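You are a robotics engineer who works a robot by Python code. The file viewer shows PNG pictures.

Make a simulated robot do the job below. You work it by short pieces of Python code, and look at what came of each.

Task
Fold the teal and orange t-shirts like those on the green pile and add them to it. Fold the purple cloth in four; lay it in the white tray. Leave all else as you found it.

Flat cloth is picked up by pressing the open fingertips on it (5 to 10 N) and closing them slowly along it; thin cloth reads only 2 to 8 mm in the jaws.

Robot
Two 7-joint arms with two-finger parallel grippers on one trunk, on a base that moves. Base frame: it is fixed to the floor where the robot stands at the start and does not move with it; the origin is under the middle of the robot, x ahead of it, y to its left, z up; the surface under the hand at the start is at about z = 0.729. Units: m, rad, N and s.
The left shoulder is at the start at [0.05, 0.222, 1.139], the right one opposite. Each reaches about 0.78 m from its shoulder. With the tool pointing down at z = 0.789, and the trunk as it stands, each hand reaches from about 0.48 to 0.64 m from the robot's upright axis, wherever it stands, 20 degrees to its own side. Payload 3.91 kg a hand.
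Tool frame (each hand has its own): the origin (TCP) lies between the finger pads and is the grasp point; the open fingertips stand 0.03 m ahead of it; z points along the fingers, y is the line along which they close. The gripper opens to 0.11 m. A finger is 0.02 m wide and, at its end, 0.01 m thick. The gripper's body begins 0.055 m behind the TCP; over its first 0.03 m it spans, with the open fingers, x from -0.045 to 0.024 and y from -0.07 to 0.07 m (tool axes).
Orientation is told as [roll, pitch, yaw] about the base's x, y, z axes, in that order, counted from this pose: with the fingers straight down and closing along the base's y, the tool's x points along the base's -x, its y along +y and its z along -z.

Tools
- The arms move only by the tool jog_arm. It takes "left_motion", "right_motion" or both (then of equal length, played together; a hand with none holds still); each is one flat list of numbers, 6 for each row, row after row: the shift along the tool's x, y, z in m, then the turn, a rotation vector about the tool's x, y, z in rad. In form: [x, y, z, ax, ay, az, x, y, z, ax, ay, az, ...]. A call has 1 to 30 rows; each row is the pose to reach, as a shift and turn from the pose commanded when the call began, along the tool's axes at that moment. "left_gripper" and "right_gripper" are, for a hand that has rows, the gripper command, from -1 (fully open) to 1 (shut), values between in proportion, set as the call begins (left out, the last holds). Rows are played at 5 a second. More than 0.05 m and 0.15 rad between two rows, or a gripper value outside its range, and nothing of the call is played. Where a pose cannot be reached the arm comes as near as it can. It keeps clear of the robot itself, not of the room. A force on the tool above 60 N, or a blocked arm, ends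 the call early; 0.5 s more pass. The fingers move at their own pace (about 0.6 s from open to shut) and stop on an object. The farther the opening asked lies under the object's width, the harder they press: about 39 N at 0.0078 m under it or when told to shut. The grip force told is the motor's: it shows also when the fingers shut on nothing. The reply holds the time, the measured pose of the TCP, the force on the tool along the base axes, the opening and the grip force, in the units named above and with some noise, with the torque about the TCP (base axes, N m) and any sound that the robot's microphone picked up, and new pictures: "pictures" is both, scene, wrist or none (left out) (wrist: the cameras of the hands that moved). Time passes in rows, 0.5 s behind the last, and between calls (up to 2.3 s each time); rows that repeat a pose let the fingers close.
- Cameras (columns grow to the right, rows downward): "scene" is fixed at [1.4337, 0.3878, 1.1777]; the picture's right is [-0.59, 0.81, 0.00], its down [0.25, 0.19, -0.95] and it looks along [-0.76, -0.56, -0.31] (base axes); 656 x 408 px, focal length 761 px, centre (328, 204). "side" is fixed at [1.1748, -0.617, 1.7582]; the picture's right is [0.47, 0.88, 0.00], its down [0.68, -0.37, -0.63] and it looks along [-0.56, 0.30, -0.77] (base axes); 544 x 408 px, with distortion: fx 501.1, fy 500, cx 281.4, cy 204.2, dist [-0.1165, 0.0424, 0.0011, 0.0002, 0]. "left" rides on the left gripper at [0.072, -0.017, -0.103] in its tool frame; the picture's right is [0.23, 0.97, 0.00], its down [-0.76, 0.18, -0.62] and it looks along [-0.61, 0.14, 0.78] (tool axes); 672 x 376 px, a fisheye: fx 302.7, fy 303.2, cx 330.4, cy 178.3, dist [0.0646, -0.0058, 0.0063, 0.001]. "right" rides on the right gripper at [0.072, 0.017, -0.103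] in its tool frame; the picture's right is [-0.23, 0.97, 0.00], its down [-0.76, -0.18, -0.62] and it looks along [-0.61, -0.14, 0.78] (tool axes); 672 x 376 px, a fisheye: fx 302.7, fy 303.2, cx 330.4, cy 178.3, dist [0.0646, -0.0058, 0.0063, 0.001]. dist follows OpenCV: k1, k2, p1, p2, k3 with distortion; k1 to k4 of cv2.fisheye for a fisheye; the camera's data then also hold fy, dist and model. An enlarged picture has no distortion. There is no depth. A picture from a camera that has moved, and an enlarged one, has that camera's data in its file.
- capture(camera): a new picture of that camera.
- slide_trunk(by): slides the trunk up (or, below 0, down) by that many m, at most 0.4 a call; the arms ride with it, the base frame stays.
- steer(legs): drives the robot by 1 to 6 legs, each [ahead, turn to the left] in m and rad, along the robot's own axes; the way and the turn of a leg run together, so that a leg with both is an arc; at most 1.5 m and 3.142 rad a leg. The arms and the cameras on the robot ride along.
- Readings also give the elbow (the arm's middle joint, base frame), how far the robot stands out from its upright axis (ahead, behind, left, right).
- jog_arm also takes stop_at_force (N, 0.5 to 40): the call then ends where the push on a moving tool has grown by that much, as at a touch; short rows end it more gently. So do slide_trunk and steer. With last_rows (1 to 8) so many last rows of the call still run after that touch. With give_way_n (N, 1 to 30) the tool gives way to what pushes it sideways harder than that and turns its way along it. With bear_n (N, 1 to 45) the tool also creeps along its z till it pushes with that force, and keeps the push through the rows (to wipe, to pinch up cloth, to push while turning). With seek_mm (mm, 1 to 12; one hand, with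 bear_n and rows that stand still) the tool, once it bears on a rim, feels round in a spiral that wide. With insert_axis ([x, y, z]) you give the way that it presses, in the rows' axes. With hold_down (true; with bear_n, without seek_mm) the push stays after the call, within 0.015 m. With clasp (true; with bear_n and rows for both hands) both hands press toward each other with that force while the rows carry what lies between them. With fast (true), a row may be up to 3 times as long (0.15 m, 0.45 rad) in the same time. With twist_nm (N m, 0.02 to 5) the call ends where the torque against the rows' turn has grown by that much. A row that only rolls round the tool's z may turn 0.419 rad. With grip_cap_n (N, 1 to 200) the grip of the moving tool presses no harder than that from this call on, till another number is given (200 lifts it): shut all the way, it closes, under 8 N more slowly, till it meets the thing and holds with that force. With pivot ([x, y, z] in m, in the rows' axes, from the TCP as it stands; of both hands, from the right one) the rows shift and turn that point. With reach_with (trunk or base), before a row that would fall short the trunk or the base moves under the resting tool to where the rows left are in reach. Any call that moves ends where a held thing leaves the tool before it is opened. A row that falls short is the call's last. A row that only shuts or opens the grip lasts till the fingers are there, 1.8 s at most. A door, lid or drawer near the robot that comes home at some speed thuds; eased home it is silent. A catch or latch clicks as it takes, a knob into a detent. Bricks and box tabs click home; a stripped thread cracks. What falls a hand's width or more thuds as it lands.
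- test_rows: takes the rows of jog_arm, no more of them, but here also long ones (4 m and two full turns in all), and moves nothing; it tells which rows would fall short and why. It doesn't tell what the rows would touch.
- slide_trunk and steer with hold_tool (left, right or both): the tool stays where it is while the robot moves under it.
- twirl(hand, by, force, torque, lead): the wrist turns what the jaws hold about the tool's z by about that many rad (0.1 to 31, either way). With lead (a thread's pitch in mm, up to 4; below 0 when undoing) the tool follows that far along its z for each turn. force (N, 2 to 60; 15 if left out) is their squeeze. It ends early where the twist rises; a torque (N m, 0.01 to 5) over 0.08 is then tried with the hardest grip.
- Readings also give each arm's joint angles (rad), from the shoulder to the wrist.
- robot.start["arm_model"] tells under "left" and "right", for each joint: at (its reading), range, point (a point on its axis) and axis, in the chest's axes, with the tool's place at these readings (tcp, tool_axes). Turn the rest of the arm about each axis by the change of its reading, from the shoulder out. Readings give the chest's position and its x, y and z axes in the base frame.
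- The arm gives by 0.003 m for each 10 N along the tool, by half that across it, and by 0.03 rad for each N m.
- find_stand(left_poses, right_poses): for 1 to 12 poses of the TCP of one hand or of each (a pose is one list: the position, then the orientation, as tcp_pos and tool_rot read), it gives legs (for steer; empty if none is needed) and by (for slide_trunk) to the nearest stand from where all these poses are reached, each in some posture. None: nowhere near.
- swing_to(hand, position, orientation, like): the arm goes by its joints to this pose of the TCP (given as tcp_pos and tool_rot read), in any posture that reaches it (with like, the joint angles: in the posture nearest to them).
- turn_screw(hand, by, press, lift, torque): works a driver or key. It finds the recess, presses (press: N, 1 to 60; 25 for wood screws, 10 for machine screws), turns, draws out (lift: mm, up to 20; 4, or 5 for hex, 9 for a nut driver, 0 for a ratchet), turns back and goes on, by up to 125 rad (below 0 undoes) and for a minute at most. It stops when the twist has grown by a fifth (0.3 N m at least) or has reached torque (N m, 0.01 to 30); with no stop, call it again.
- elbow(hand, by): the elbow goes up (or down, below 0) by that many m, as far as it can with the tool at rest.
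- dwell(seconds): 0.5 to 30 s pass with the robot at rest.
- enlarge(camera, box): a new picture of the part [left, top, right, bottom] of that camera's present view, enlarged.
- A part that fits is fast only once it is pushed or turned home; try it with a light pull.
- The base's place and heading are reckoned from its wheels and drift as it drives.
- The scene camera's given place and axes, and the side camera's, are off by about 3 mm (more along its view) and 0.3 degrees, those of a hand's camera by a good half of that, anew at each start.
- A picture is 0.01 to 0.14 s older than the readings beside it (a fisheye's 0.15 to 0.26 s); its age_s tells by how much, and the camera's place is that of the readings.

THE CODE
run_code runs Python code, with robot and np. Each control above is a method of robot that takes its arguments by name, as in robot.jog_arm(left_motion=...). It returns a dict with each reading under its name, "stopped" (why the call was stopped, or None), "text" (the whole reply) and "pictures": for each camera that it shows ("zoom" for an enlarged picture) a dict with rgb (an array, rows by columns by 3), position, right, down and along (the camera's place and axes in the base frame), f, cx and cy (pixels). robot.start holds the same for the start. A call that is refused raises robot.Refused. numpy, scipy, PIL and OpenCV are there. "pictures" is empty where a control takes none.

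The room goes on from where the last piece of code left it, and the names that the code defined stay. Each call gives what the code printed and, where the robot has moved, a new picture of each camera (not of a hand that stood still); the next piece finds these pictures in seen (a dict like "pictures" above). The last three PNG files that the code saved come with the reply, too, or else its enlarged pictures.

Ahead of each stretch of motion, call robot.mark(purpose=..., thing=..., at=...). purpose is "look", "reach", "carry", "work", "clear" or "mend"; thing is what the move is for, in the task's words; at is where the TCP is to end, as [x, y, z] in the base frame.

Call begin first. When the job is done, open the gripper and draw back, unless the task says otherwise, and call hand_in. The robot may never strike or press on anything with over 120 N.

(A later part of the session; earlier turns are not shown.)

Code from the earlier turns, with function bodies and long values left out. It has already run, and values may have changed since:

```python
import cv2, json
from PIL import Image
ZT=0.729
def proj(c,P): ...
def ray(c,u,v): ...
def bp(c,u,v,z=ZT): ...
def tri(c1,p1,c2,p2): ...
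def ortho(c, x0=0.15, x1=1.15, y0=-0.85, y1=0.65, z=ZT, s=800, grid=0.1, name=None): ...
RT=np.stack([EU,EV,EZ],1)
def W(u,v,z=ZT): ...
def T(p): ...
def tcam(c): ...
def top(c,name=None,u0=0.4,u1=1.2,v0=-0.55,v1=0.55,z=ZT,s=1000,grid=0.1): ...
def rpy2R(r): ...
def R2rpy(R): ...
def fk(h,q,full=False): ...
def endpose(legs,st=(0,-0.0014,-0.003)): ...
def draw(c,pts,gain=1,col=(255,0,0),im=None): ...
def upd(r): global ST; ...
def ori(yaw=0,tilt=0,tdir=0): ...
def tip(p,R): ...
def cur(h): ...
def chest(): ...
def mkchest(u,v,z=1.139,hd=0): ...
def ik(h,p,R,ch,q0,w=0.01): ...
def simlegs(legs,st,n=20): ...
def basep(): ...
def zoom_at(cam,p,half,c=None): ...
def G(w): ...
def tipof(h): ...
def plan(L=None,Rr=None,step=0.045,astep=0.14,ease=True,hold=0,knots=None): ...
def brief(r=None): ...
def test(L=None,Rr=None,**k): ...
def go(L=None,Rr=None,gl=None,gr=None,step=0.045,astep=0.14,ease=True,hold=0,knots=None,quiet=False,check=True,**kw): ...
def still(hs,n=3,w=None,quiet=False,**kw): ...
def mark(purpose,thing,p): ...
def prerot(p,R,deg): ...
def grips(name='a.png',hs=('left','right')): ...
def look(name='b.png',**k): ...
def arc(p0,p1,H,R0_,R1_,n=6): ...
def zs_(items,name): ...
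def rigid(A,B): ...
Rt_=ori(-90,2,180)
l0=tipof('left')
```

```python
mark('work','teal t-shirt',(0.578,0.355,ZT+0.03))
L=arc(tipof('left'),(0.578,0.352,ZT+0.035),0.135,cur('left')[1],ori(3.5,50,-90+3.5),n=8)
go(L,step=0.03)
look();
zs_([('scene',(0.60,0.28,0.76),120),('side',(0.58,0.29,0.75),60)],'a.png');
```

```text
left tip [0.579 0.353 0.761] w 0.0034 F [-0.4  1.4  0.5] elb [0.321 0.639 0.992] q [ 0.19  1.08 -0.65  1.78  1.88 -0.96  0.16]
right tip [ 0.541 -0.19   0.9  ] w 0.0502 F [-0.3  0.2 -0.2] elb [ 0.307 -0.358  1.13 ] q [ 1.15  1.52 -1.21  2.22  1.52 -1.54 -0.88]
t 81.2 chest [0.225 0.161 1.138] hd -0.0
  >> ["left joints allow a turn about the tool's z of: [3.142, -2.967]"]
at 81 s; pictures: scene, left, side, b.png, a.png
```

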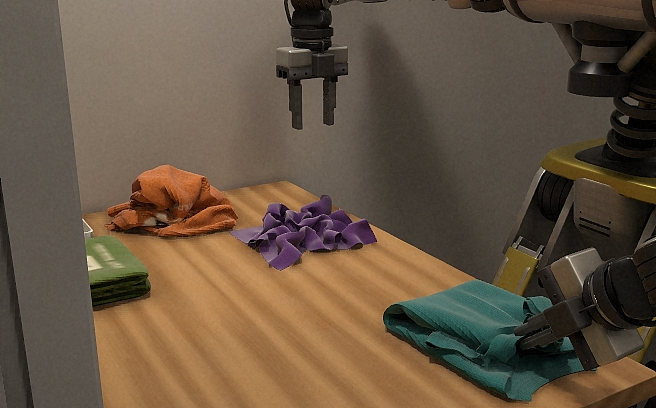

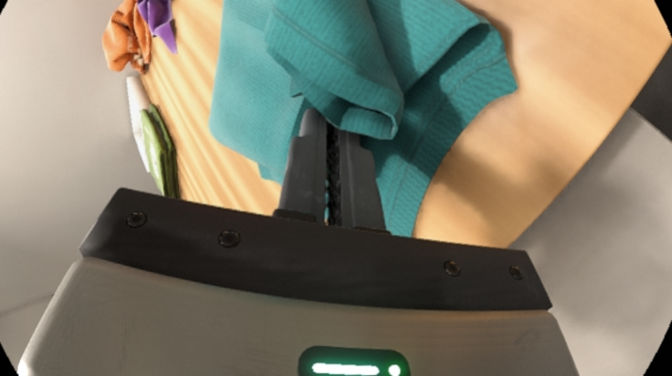

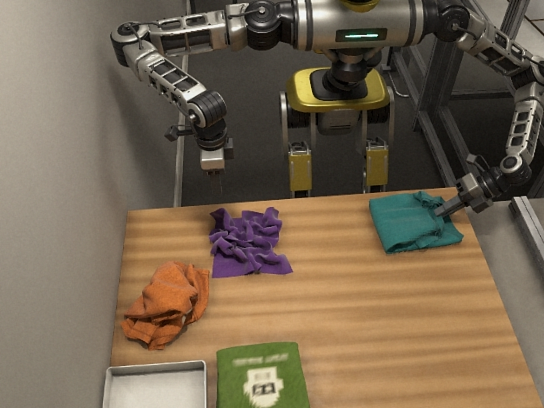

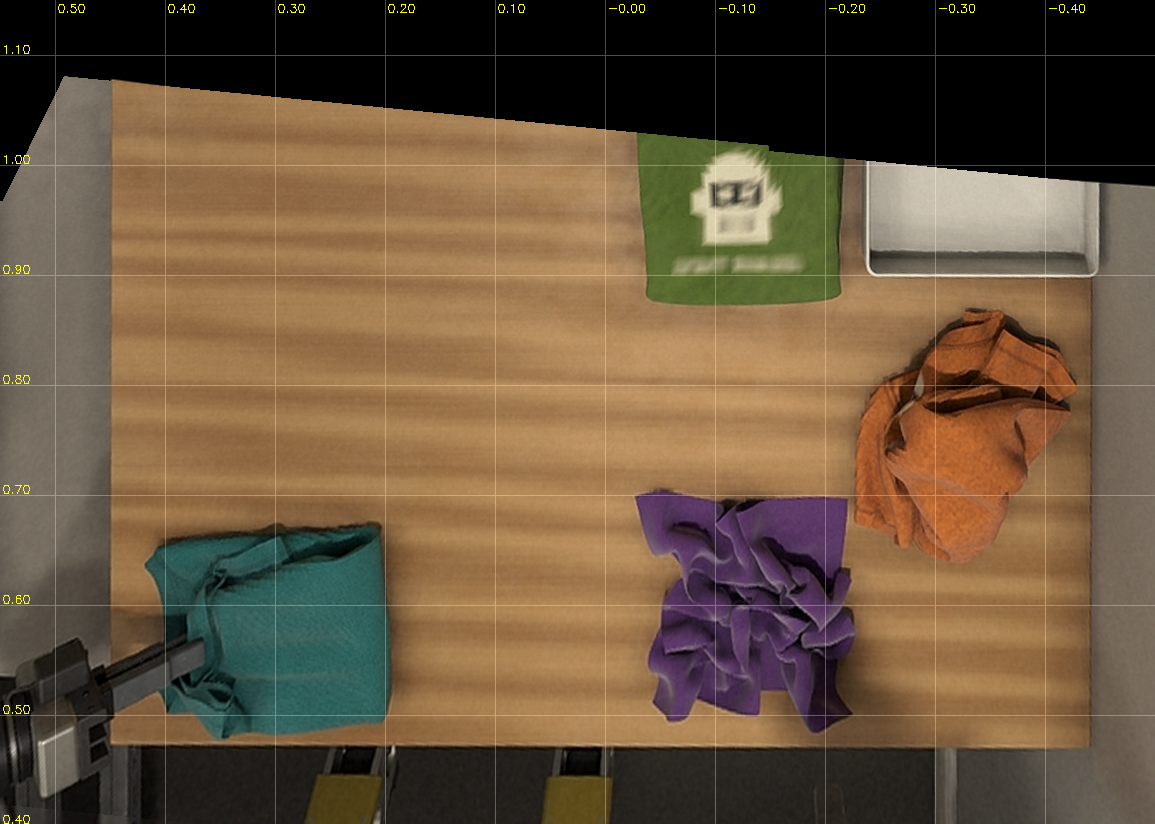

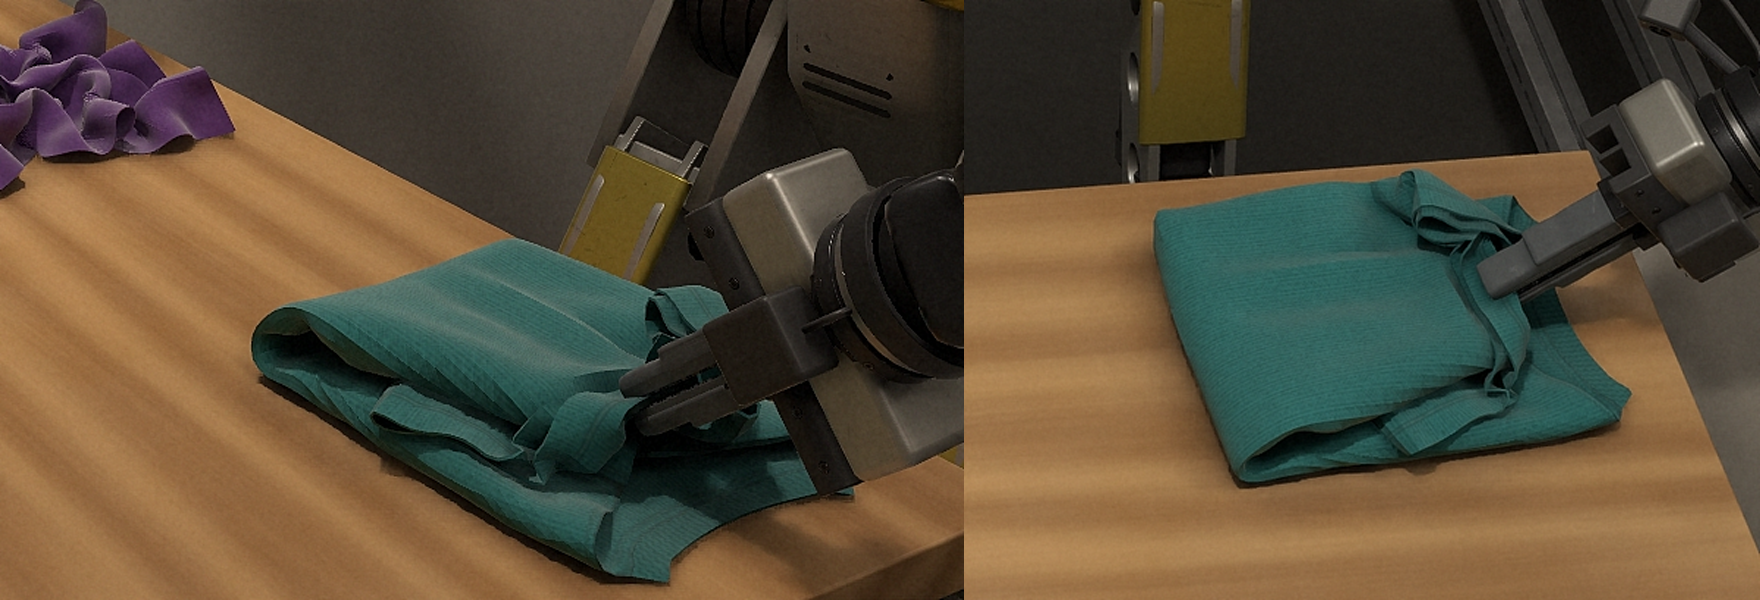

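```python
zs_([('scene',(0.62,0.33,0.755),50),('side',(0.60,0.33,0.755),30)],'a.png');
zs_([('left',(0.53,0.33,0.755),100),('side',(0.53,0.34,0.755),20)],'b.png');
```

```text
at 81 s; pictures: a.png, b.png
```

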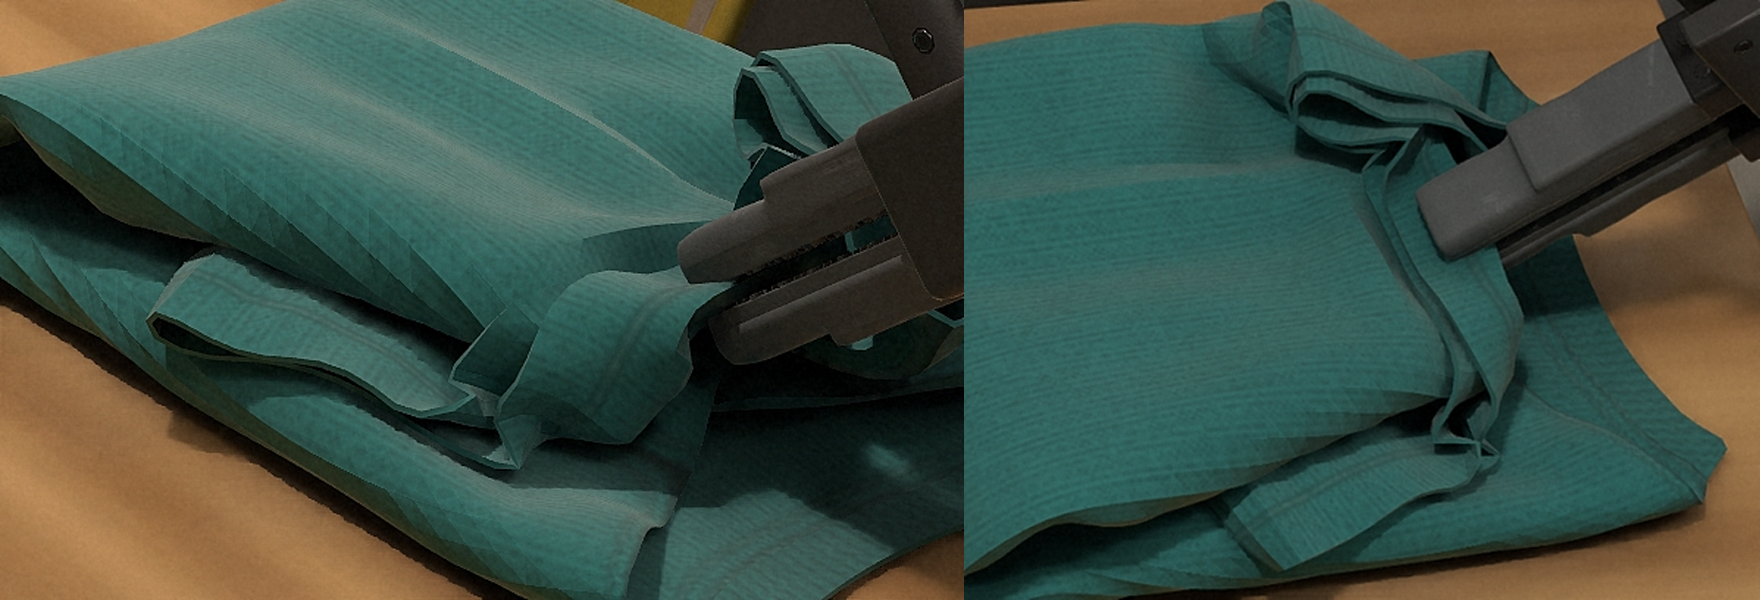

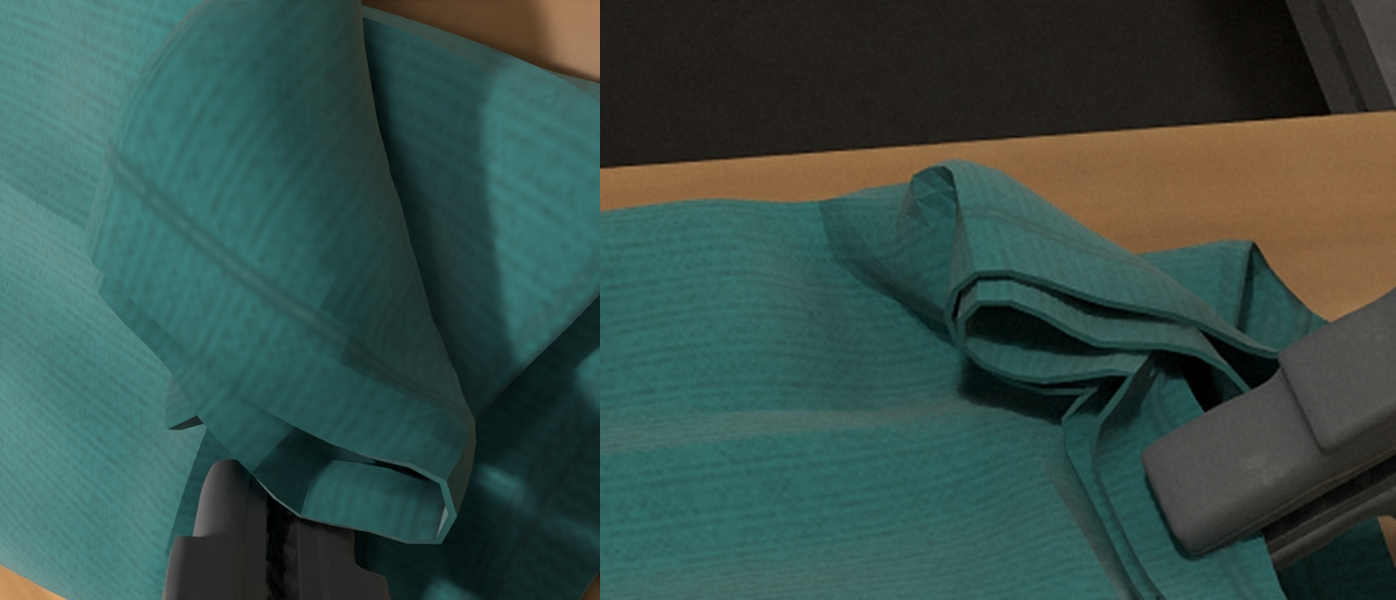

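```python
mark('mend','teal t-shirt',(0.602,0.008,ZT+0.015))
L=arc(tipof('left'),(0.602,0.008,ZT+0.012),0.14,cur('left')[1],ori(-3.5),n=8)
go(L,step=0.03)
look();
zs_([('scene',(0.60,0.10,0.75),100),('side',(0.60,0.08,0.75),60)],'a.png');
```

```text
left tip [0.601 0.008 0.743] w 0.0034 F [-1.   0.7 -0.3] elb [0.512 0.282 0.986] q [ 0.99 -0.27 -1.44  1.05  0.95 -1.52  1.24]
right tip [ 0.541 -0.19   0.9  ] w 0.0502 F [-0.2  0.1 -0.5] elb [ 0.307 -0.358  1.131] q [ 1.15  1.52 -1.21  2.22  1.52 -1.54 -0.88]
t 85.4 chest [0.225 0.161 1.139] hd -0.0
  >> ["left joints allow a turn about the tool's z of: [4.363, -1.92]"]
at 85 s; pictures: scene, left, side, b.png, a.png
```

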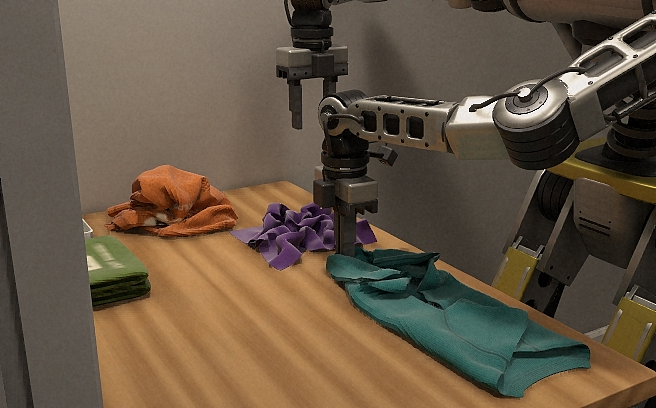

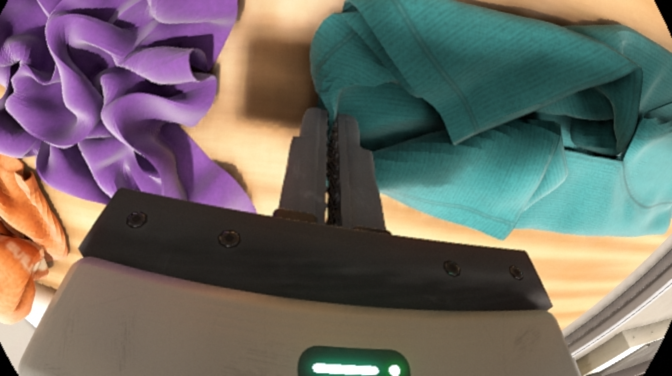

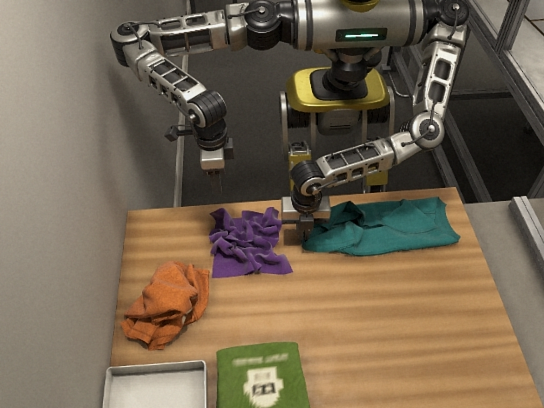

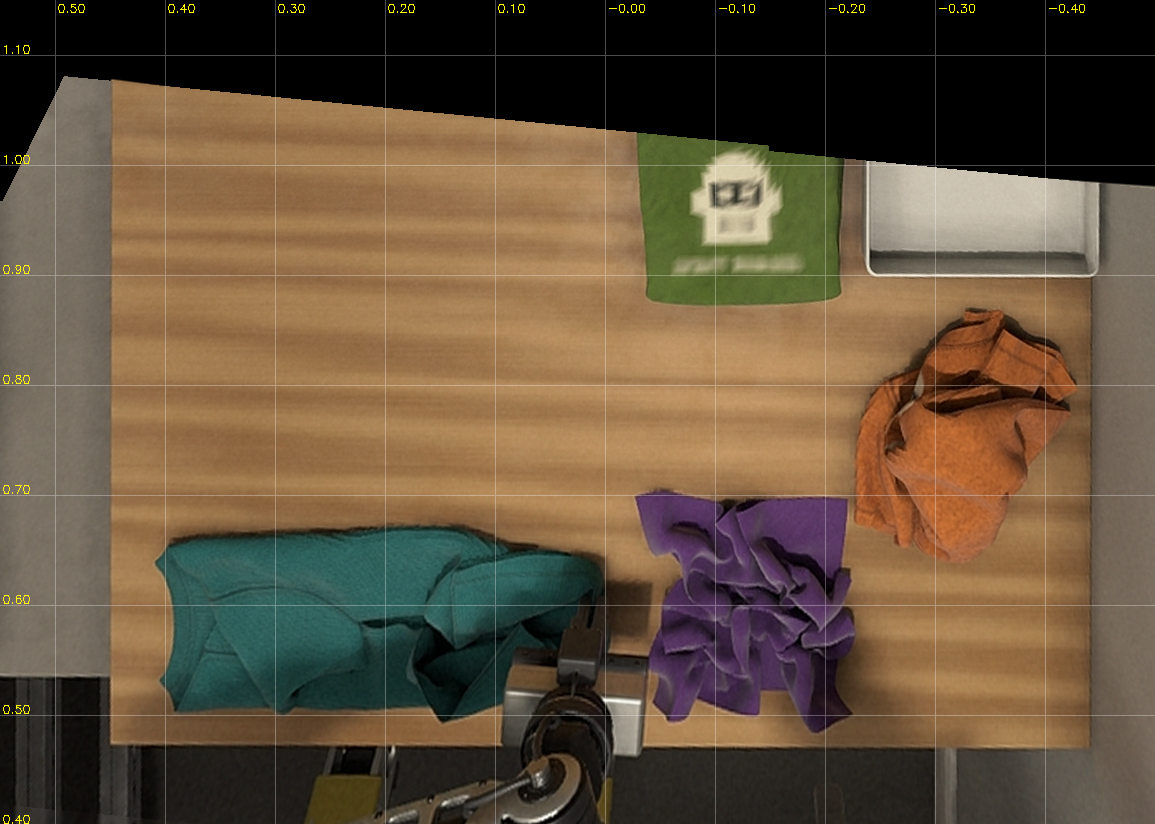

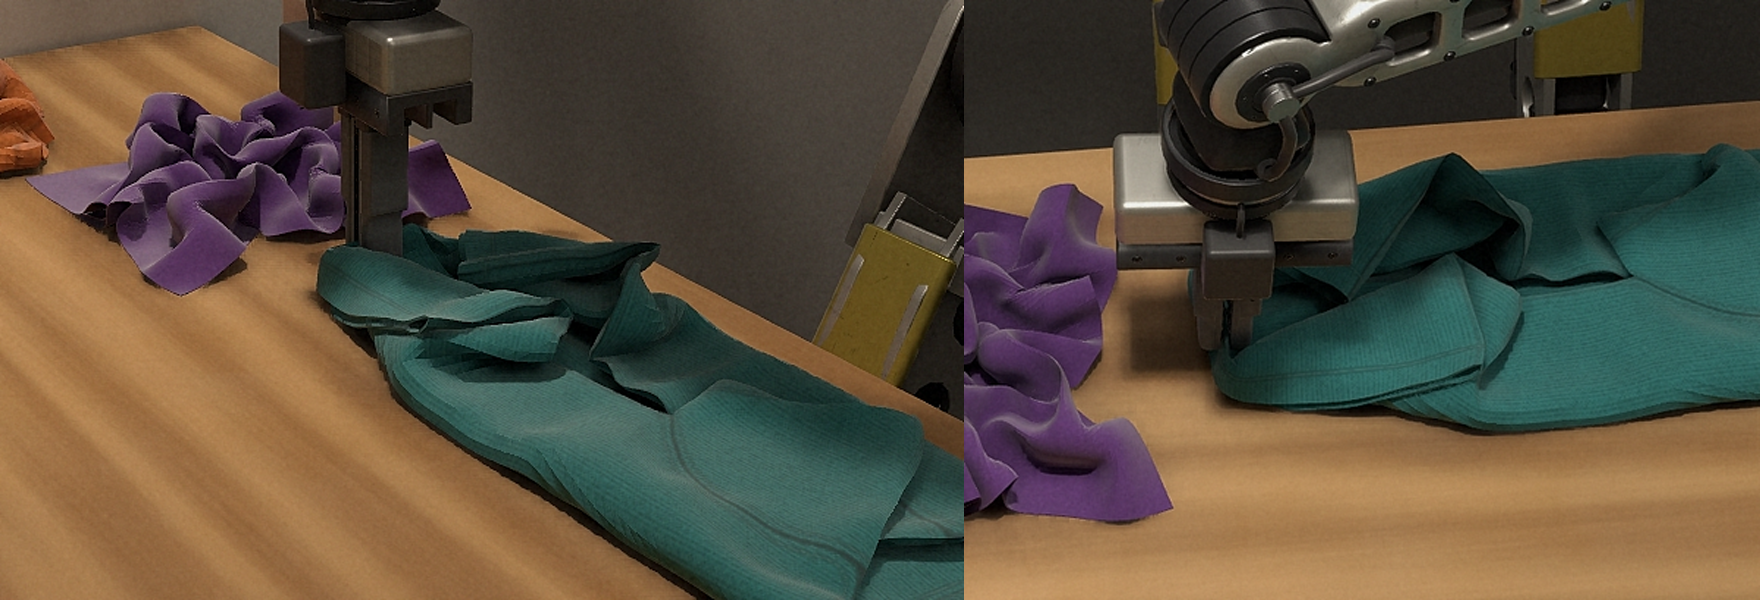

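```python
mark('mend','teal t-shirt',(0.63,0.12,0.84))
l0=tipof('left')
go([(l0+[0,-0.003,0.006],None),(l0+[0,-0.005,0.04],None),((0.63,0.07,0.85),ori(-10))],gl=0.025,step=0.03)
look();
zz=zs_([('scene',(0.58,0.09,0.75),65),('side',(0.58,0.09,0.75),35)],'a.png');
zl_=zs_([('left',(0.57,0.09,0.75),130)],'c.png');
```

```text
left tip [0.628 0.07  0.851] w 0.0254 F [ 0.9  1.4 -0.6] elb [0.548 0.343 1.023] q [ 1.15 -0.06 -1.29  1.39  1.09 -1.77  1.18]
right tip [ 0.541 -0.19   0.9  ] w 0.0502 F [-0.2  0.2 -0.3] elb [ 0.307 -0.358  1.13 ] q [ 1.15  1.52 -1.21  2.22  1.52 -1.54 -0.88]
t 87.0 chest [0.225 0.161 1.138] hd -0.0
  >> ["left joints allow a turn about the tool's z of: [4.189, -1.92]"]
at 87 s; pictures: scene, left, side, b.png, a.png, c.png
```

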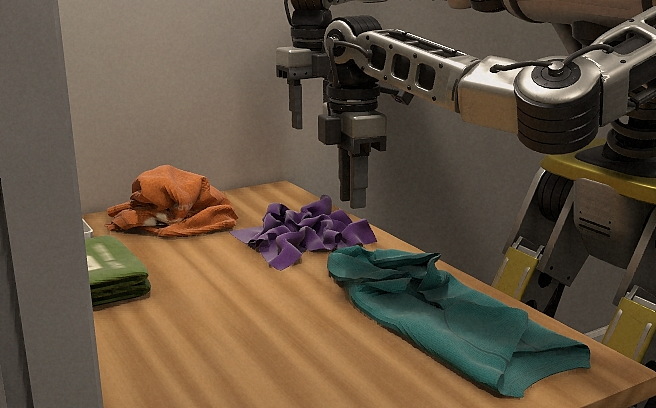

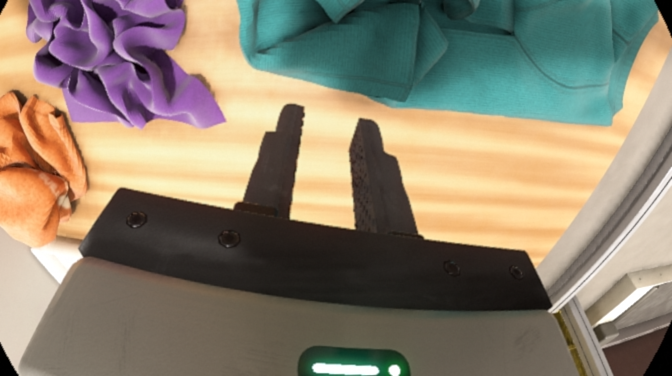

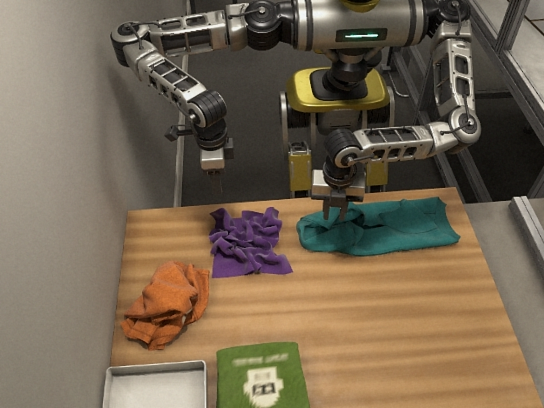

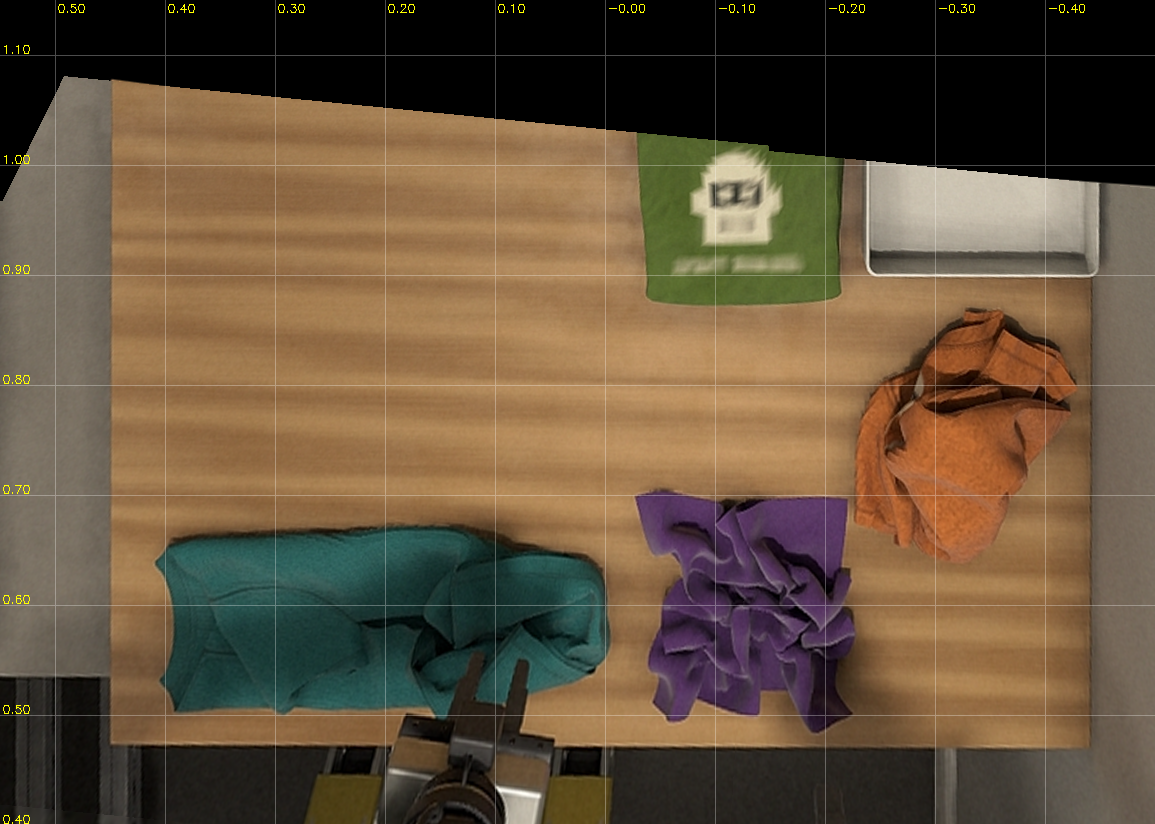

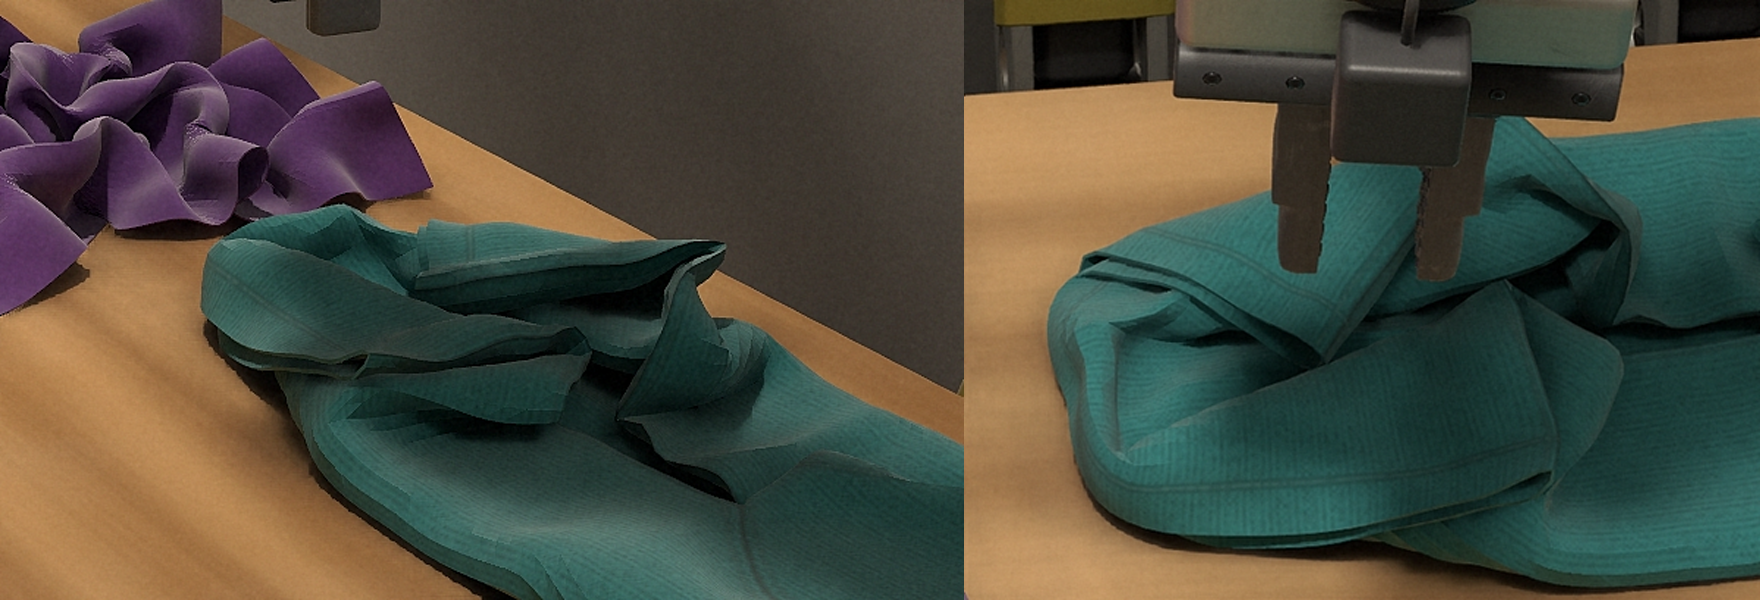

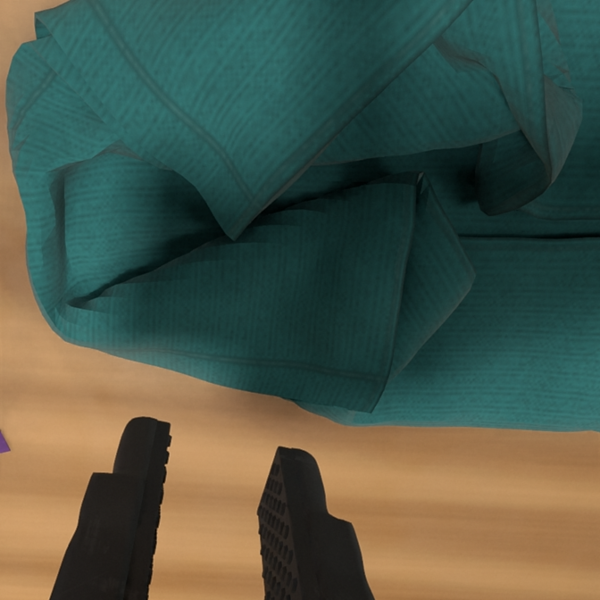

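```python
def zp(zlist,x,y,Hh=600):
    # pixel in a composed zoom strip -> (camera, pixel)
    x0=0
    for z in zlist:
        k=z['rgb'].shape[0]/Hh; w=int(z['rgb'].shape[1]/k)
        if x<x0+w: return z,((x-x0+0.5)*k-0.5,(y+0.5)*k-0.5)
        x0+=w
def mtri(*obs):
    A=np.zeros((3,3));b=np.zeros(3);rs=[]
    for c,p in obs:
        d=ray(c,*p);M=np.eye(3)-np.outer(d,d);A+=M;b+=M@c['position'];rs.append((M,c['position']))
    P=np.linalg.solve(A,b); return T(P).round(4),[round(float(np.linalg.norm(M@(P-o))),4) for M,o in rs]
print('far corner',mtri(zp(zz,1552,487),zp(zl_,372,410),zp(zz,560,422)))
print('far Z',mtri(zp(zz,1507,283),zp(zl_,420,175),zp(zz,575,328)))
print('far Z2',mtri(zp(zz,1620,358),zp(zl_,476,280),zp(zz,588,352)))
print('near corner',mtri(zp(zz,1322,362),zp(zl_,234,240),zp(zz,415,287)))
print('near hem fold',mtri(zp(zz,1085,258),zp(zl_,38,15),zp(zz,430,222)))
print('near seam peak',mtri(zp(zz,1505,120),zp(zz,722,242)))
```

```text
far corner (array([0.634, 0.145, 0.745]), [0.0145, 0.023, 0.0336])
far Z (array([0.574, 0.132, 0.754]), [0.0032, 0.0038, 0.0026])
far Z2 (array([0.601, 0.161, 0.759]), [0.0089, 0.0012, 0.0085])
near corner (array([0.596, 0.073, 0.751]), [0.003, 0.0017, 0.0022])
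near hem fold (array([0.542, 0.009, 0.74 ]), [0.0032, 0.0041, 0.003])
near seam peak (array([0.53 , 0.138, 0.775]), [0.003, 0.003])
at 87 s; pictures: none, as the robot has not moved
```

```python
print('far corner',mtri(zp(zz,1552,487),zp(zl_,372,410)))
pf=mtri(zp(zz,1552,487),zp(zl_,372,410))[0]
z3=zs_([('scene',(0.63,0.12,0.755),35),('right',(0.6,0.08,0.75),45)],'a.png')
print(proj(z3[0],W(*pf))*600/408)
print(proj(zz[0],W(*pf))*600/408)
```

```text
far corner (array([0.652, 0.133, 0.755]), [0.0021, 0.0021])
[416.581 358.49 ]
[368.463 386.842]
at 87 s; pictures: a.png
```

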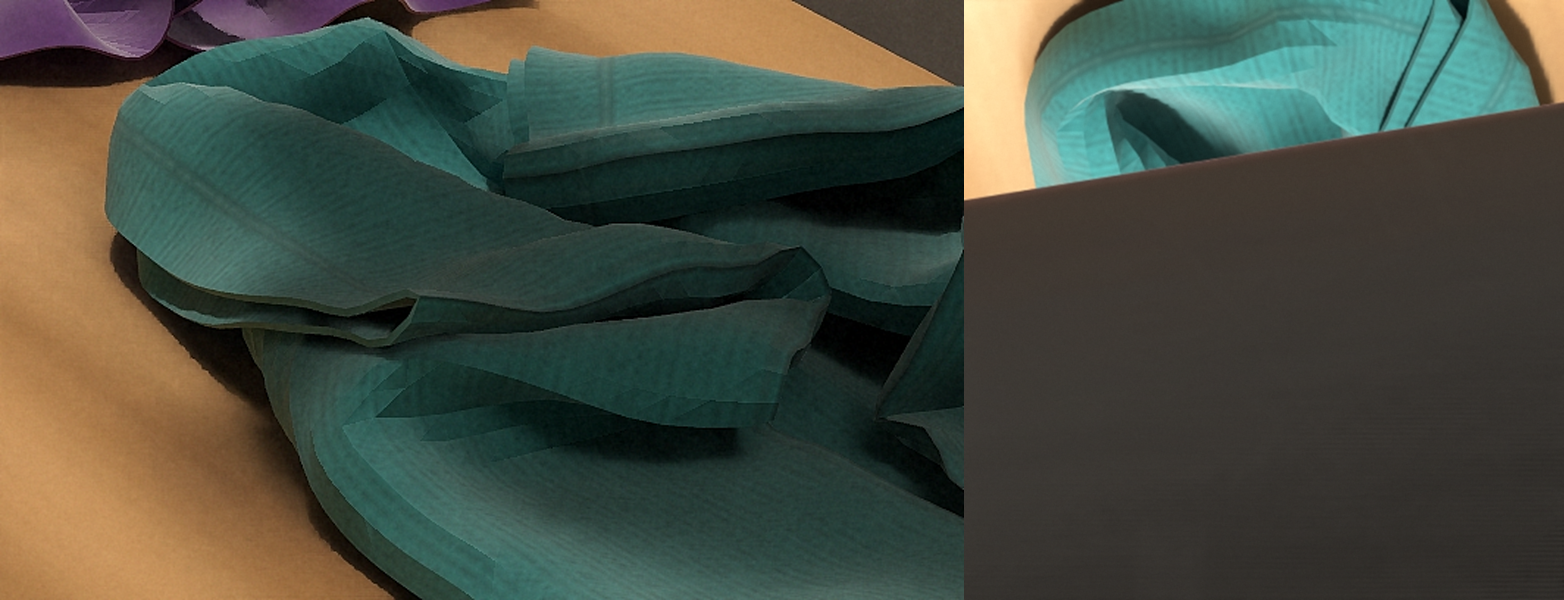

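```python
mark('mend','teal t-shirt',(0.578,0.072,0.74))
pr,Rr_=prerot((0.578,0.072,0.80),ori(0),20)
pl,Rl=prerot((0.68,0.26,0.88),ori(-45),20)
print(pr,pl)
go([((0.61,0.22,0.88),ori(-15)),(pl,Rl)],[((0.55,0.0,0.87),ori(60)),(pr,Rr_)],gl=0.055,gr=0.055)
r=upd(robot.steer(legs=[[0.0,float(np.radians(-20)-basep()[2])]]));brief(r)
zr_=zs_([('right',(0.585,0.072,0.75),90)],'a.png');
```

```text
[0.587 0.198 0.8  ] [0.619 0.41  0.88 ]
left tip [0.619 0.41  0.88 ] w 0.0552 F [0.9 0.3 1.2] elb [0.433 0.63  1.081] q [ 1.17  1.04 -1.23  2.01  1.39 -1.65  0.5 ]
right tip [0.587 0.199 0.8  ] w 0.0552 F [-0.6 -0.4 -0.2] elb [ 0.537 -0.086  1.001] q [ 1.08  0.14 -1.43  1.66  1.09 -1.67  1.11]
t 89.7 chest [0.225 0.161 1.139] hd -0.0
  >> ["left joints allow a turn about the tool's z of: [3.491, -2.443]", "right joints allow a turn about the tool's z of: [2.094, -4.189]"]
left tip [0.68 0.26 0.88] w 0.0552 F [ 0.9 -0.2  1. ] elb [0.58  0.53  1.081] q [ 1.17  1.04 -1.23  2.01  1.39 -1.65  0.5 ]
right tip [0.578 0.073 0.8  ] w 0.0552 F [-0.7  0.4 -0.2] elb [ 0.433 -0.178  1.001] q [ 1.08  0.14 -1.43  1.66  1.09 -1.66  1.11]
t 91.3 chest [0.225 0.161 1.139] hd -20.4
at 91 s; pictures: scene, right, left, side, a.png
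```

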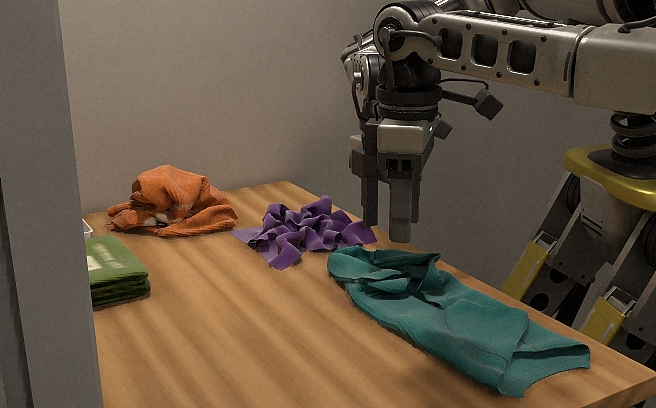

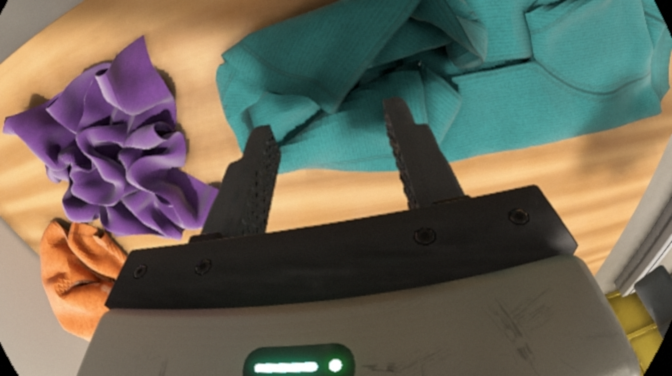

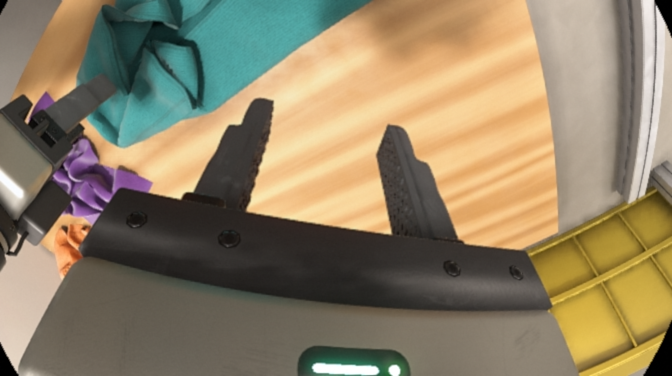

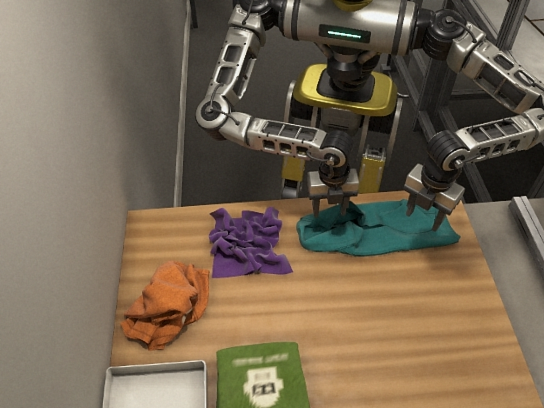

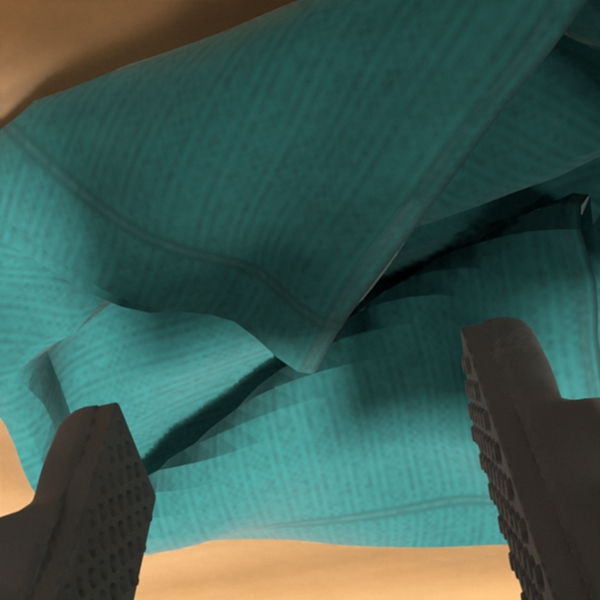

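```python
print(mtri(zp(zr_,310,372),zp(zz,1322,362),zp(zl_,234,240)), T(bp(*[zp(zr_,310,372)[0]],*zp(zr_,310,372)[1],0.751)))
def fingers(p,R,w):
    out=[]
    for s in (-1,1):
        out.append([np.array(p)+R@np.array([a,s*(w/2+b),0]) for a,b in ((-.01,0),(.01,0),(.01,.01),(-.01,.01))])
    return np.array(out)
def preview(zl,p,R,w,name,Hh=600):
    ims=[]
    for z in zl:
        k=Hh/z['rgb'].shape[0]; im=cv2.resize(np.clip(z['rgb']*1.3,0,255).astype(np.uint8),(int(z['rgb'].shape[1]*k),Hh),interpolation=cv2.INTER_CUBIC)
        for F in fingers(p,R,w):
            cv2.polylines(im,[np.round(proj(z,F@RT.T)*k).astype(np.int32)],True,(255,255,0),1)
        ims.append(im)
    Image.fromarray(np.hstack(ims)).save(name)
zl2=zs_([('left',(0.61,0.12,0.75),70)],'b.png')
preview(zr_+zl2,(0.577,0.071,0.745),ori(0),0.055,'a.png')
```

```text
(array([0.596, 0.073, 0.748]), [0.0019, 0.0011, 0.0018]) [0.596 0.072 0.751]
at 91 s; pictures: b.png, a.png
```

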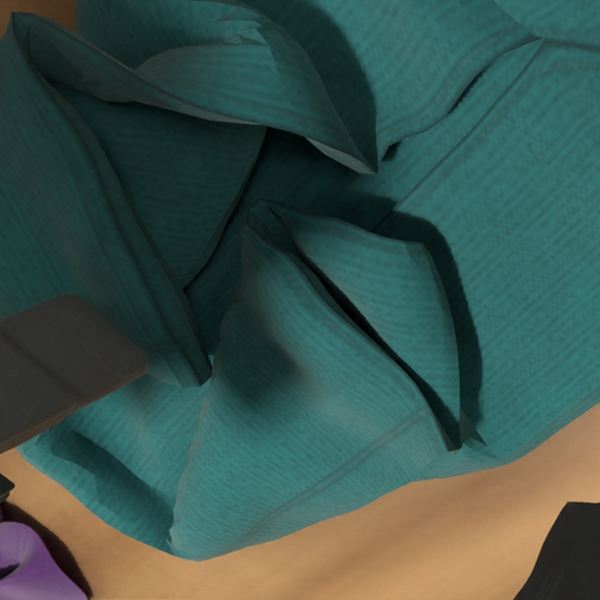

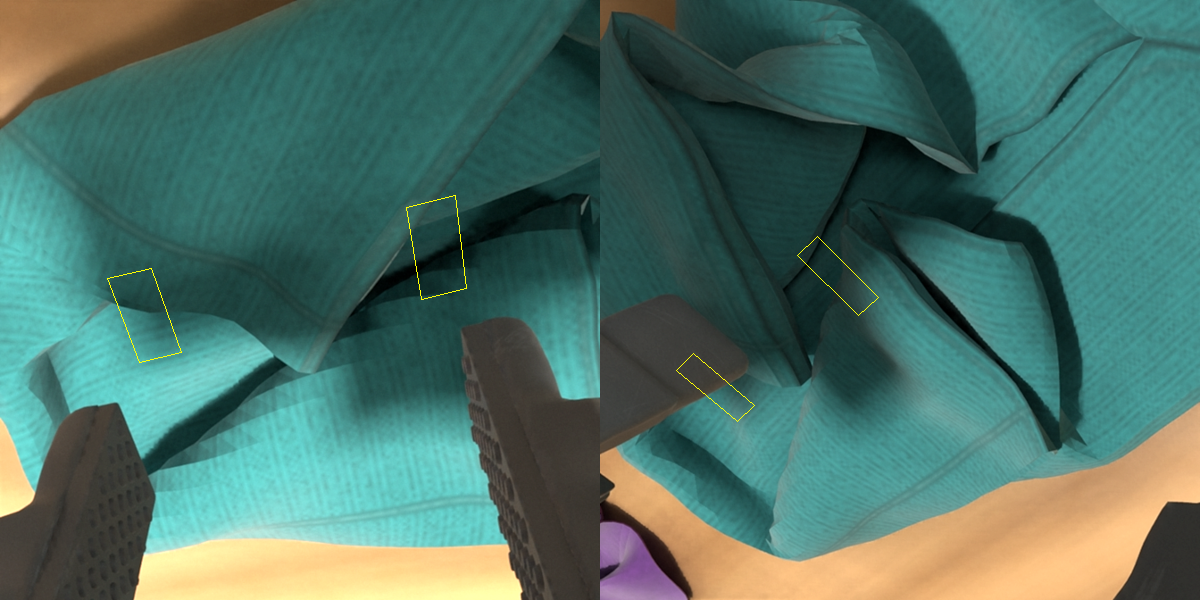

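```python
go(None,[((0.575,0.070,0.741),ori(0))],step=0.025,quiet=True)
still(['right'],n=2,w=0,grip_cap_n=35,quiet=True)
go(None,[((0.565,0.06,0.775),ori(0))],step=0.02)
zs_([('right',(0.565,0.06,0.77),110),('scene',(0.58,0.08,0.76),65)],'a.png');
```

```text
left tip [0.68 0.26 0.88] w 0.0552 F [ 0.9 -0.3  0.9] elb [0.58  0.53  1.081] q [ 1.17  1.04 -1.23  2.01  1.39 -1.65  0.5 ]
right tip [0.565 0.06  0.775] w 0.0025 F [-1.6 -0.7 -1.3] elb [ 0.419 -0.189  0.987] q [ 1.02  0.19 -1.46  1.7   1.04 -1.64  1.1 ]
t 95.6 chest [0.225 0.161 1.139] hd -20.4
  >> ["right joints allow a turn about the tool's z of: [2.269, -4.189]"]
at 96 s; pictures: scene, right, side, a.png
```

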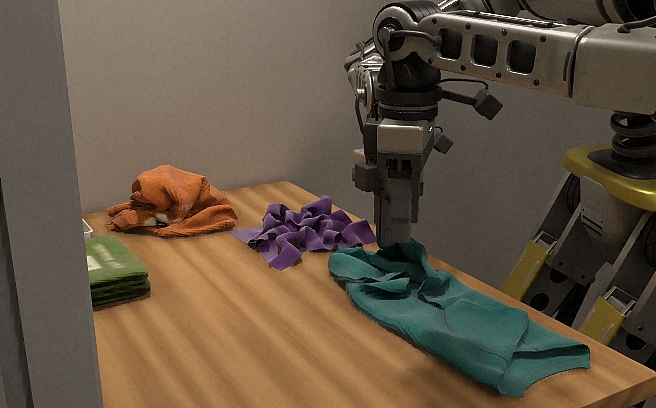

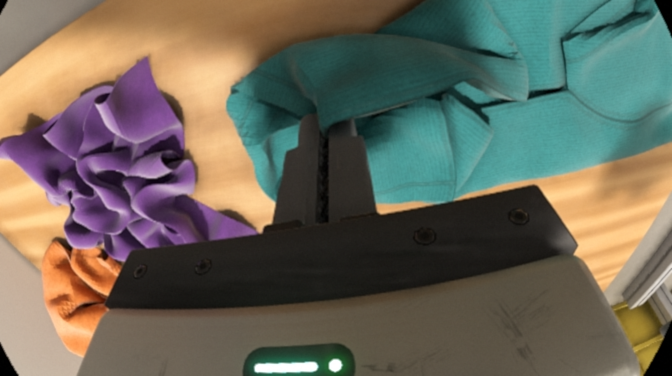

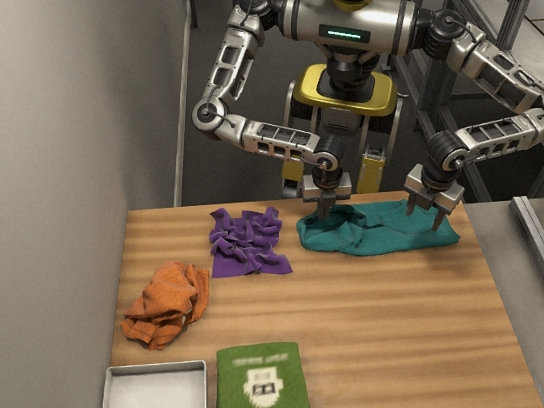

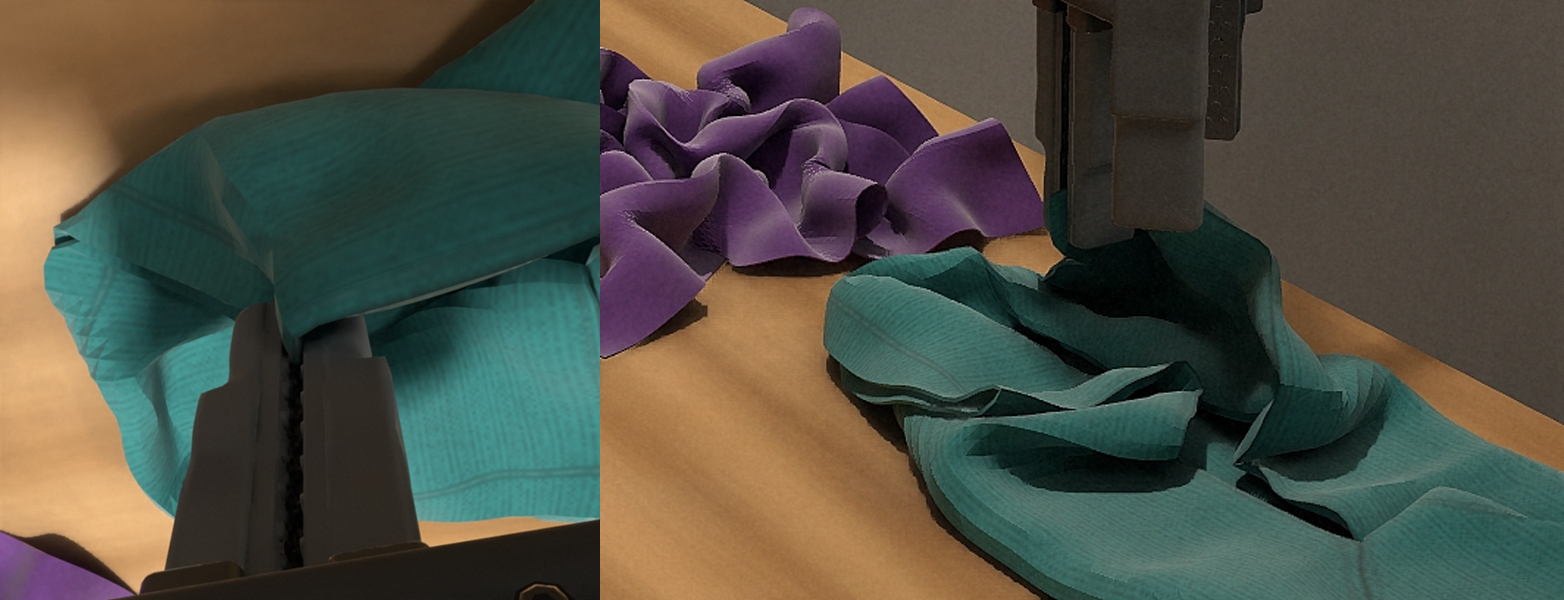

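```python
mark('mend','teal t-shirt',(0.638,0.119,0.746))
go([((0.66,0.17,0.84),ori(-100)),((0.642,0.123,0.795),ori(-135))],[((0.52,0.025,0.79),ori(-15)),((0.485,0.012,0.775),ori(-30))],step=0.03)
zl2=zs_([('left',(0.635,0.12,0.755),90),('scene',(0.62,0.11,0.755),50)],'b.png')
preview(zl2,(0.638,0.119,0.748),ori(-135),0.055,'a.png')
```

```text
left tip [0.642 0.123 0.795] w 0.0552 F [-0.9  3.2  2.5] elb [0.623 0.409 1.039] q [ 1.16  0.59 -1.48  1.81  1.21 -1.52 -0.78]
right tip [0.485 0.012 0.774] w 0.0025 F [-0.4 -0.5 -0.9] elb [ 0.356 -0.246  0.966] q [ 0.88  0.46 -1.41  2.07  0.95 -1.71  1.68]
t 98.7 chest [0.225 0.161 1.139] hd -20.4
  >> ["left joints allow a turn about the tool's z of: [2.269, -4.014]", "right joints allow a turn about the tool's z of: [1.571, -5.061]"]
at 99 s; pictures: scene, right, left, side, b.png, a.png
```

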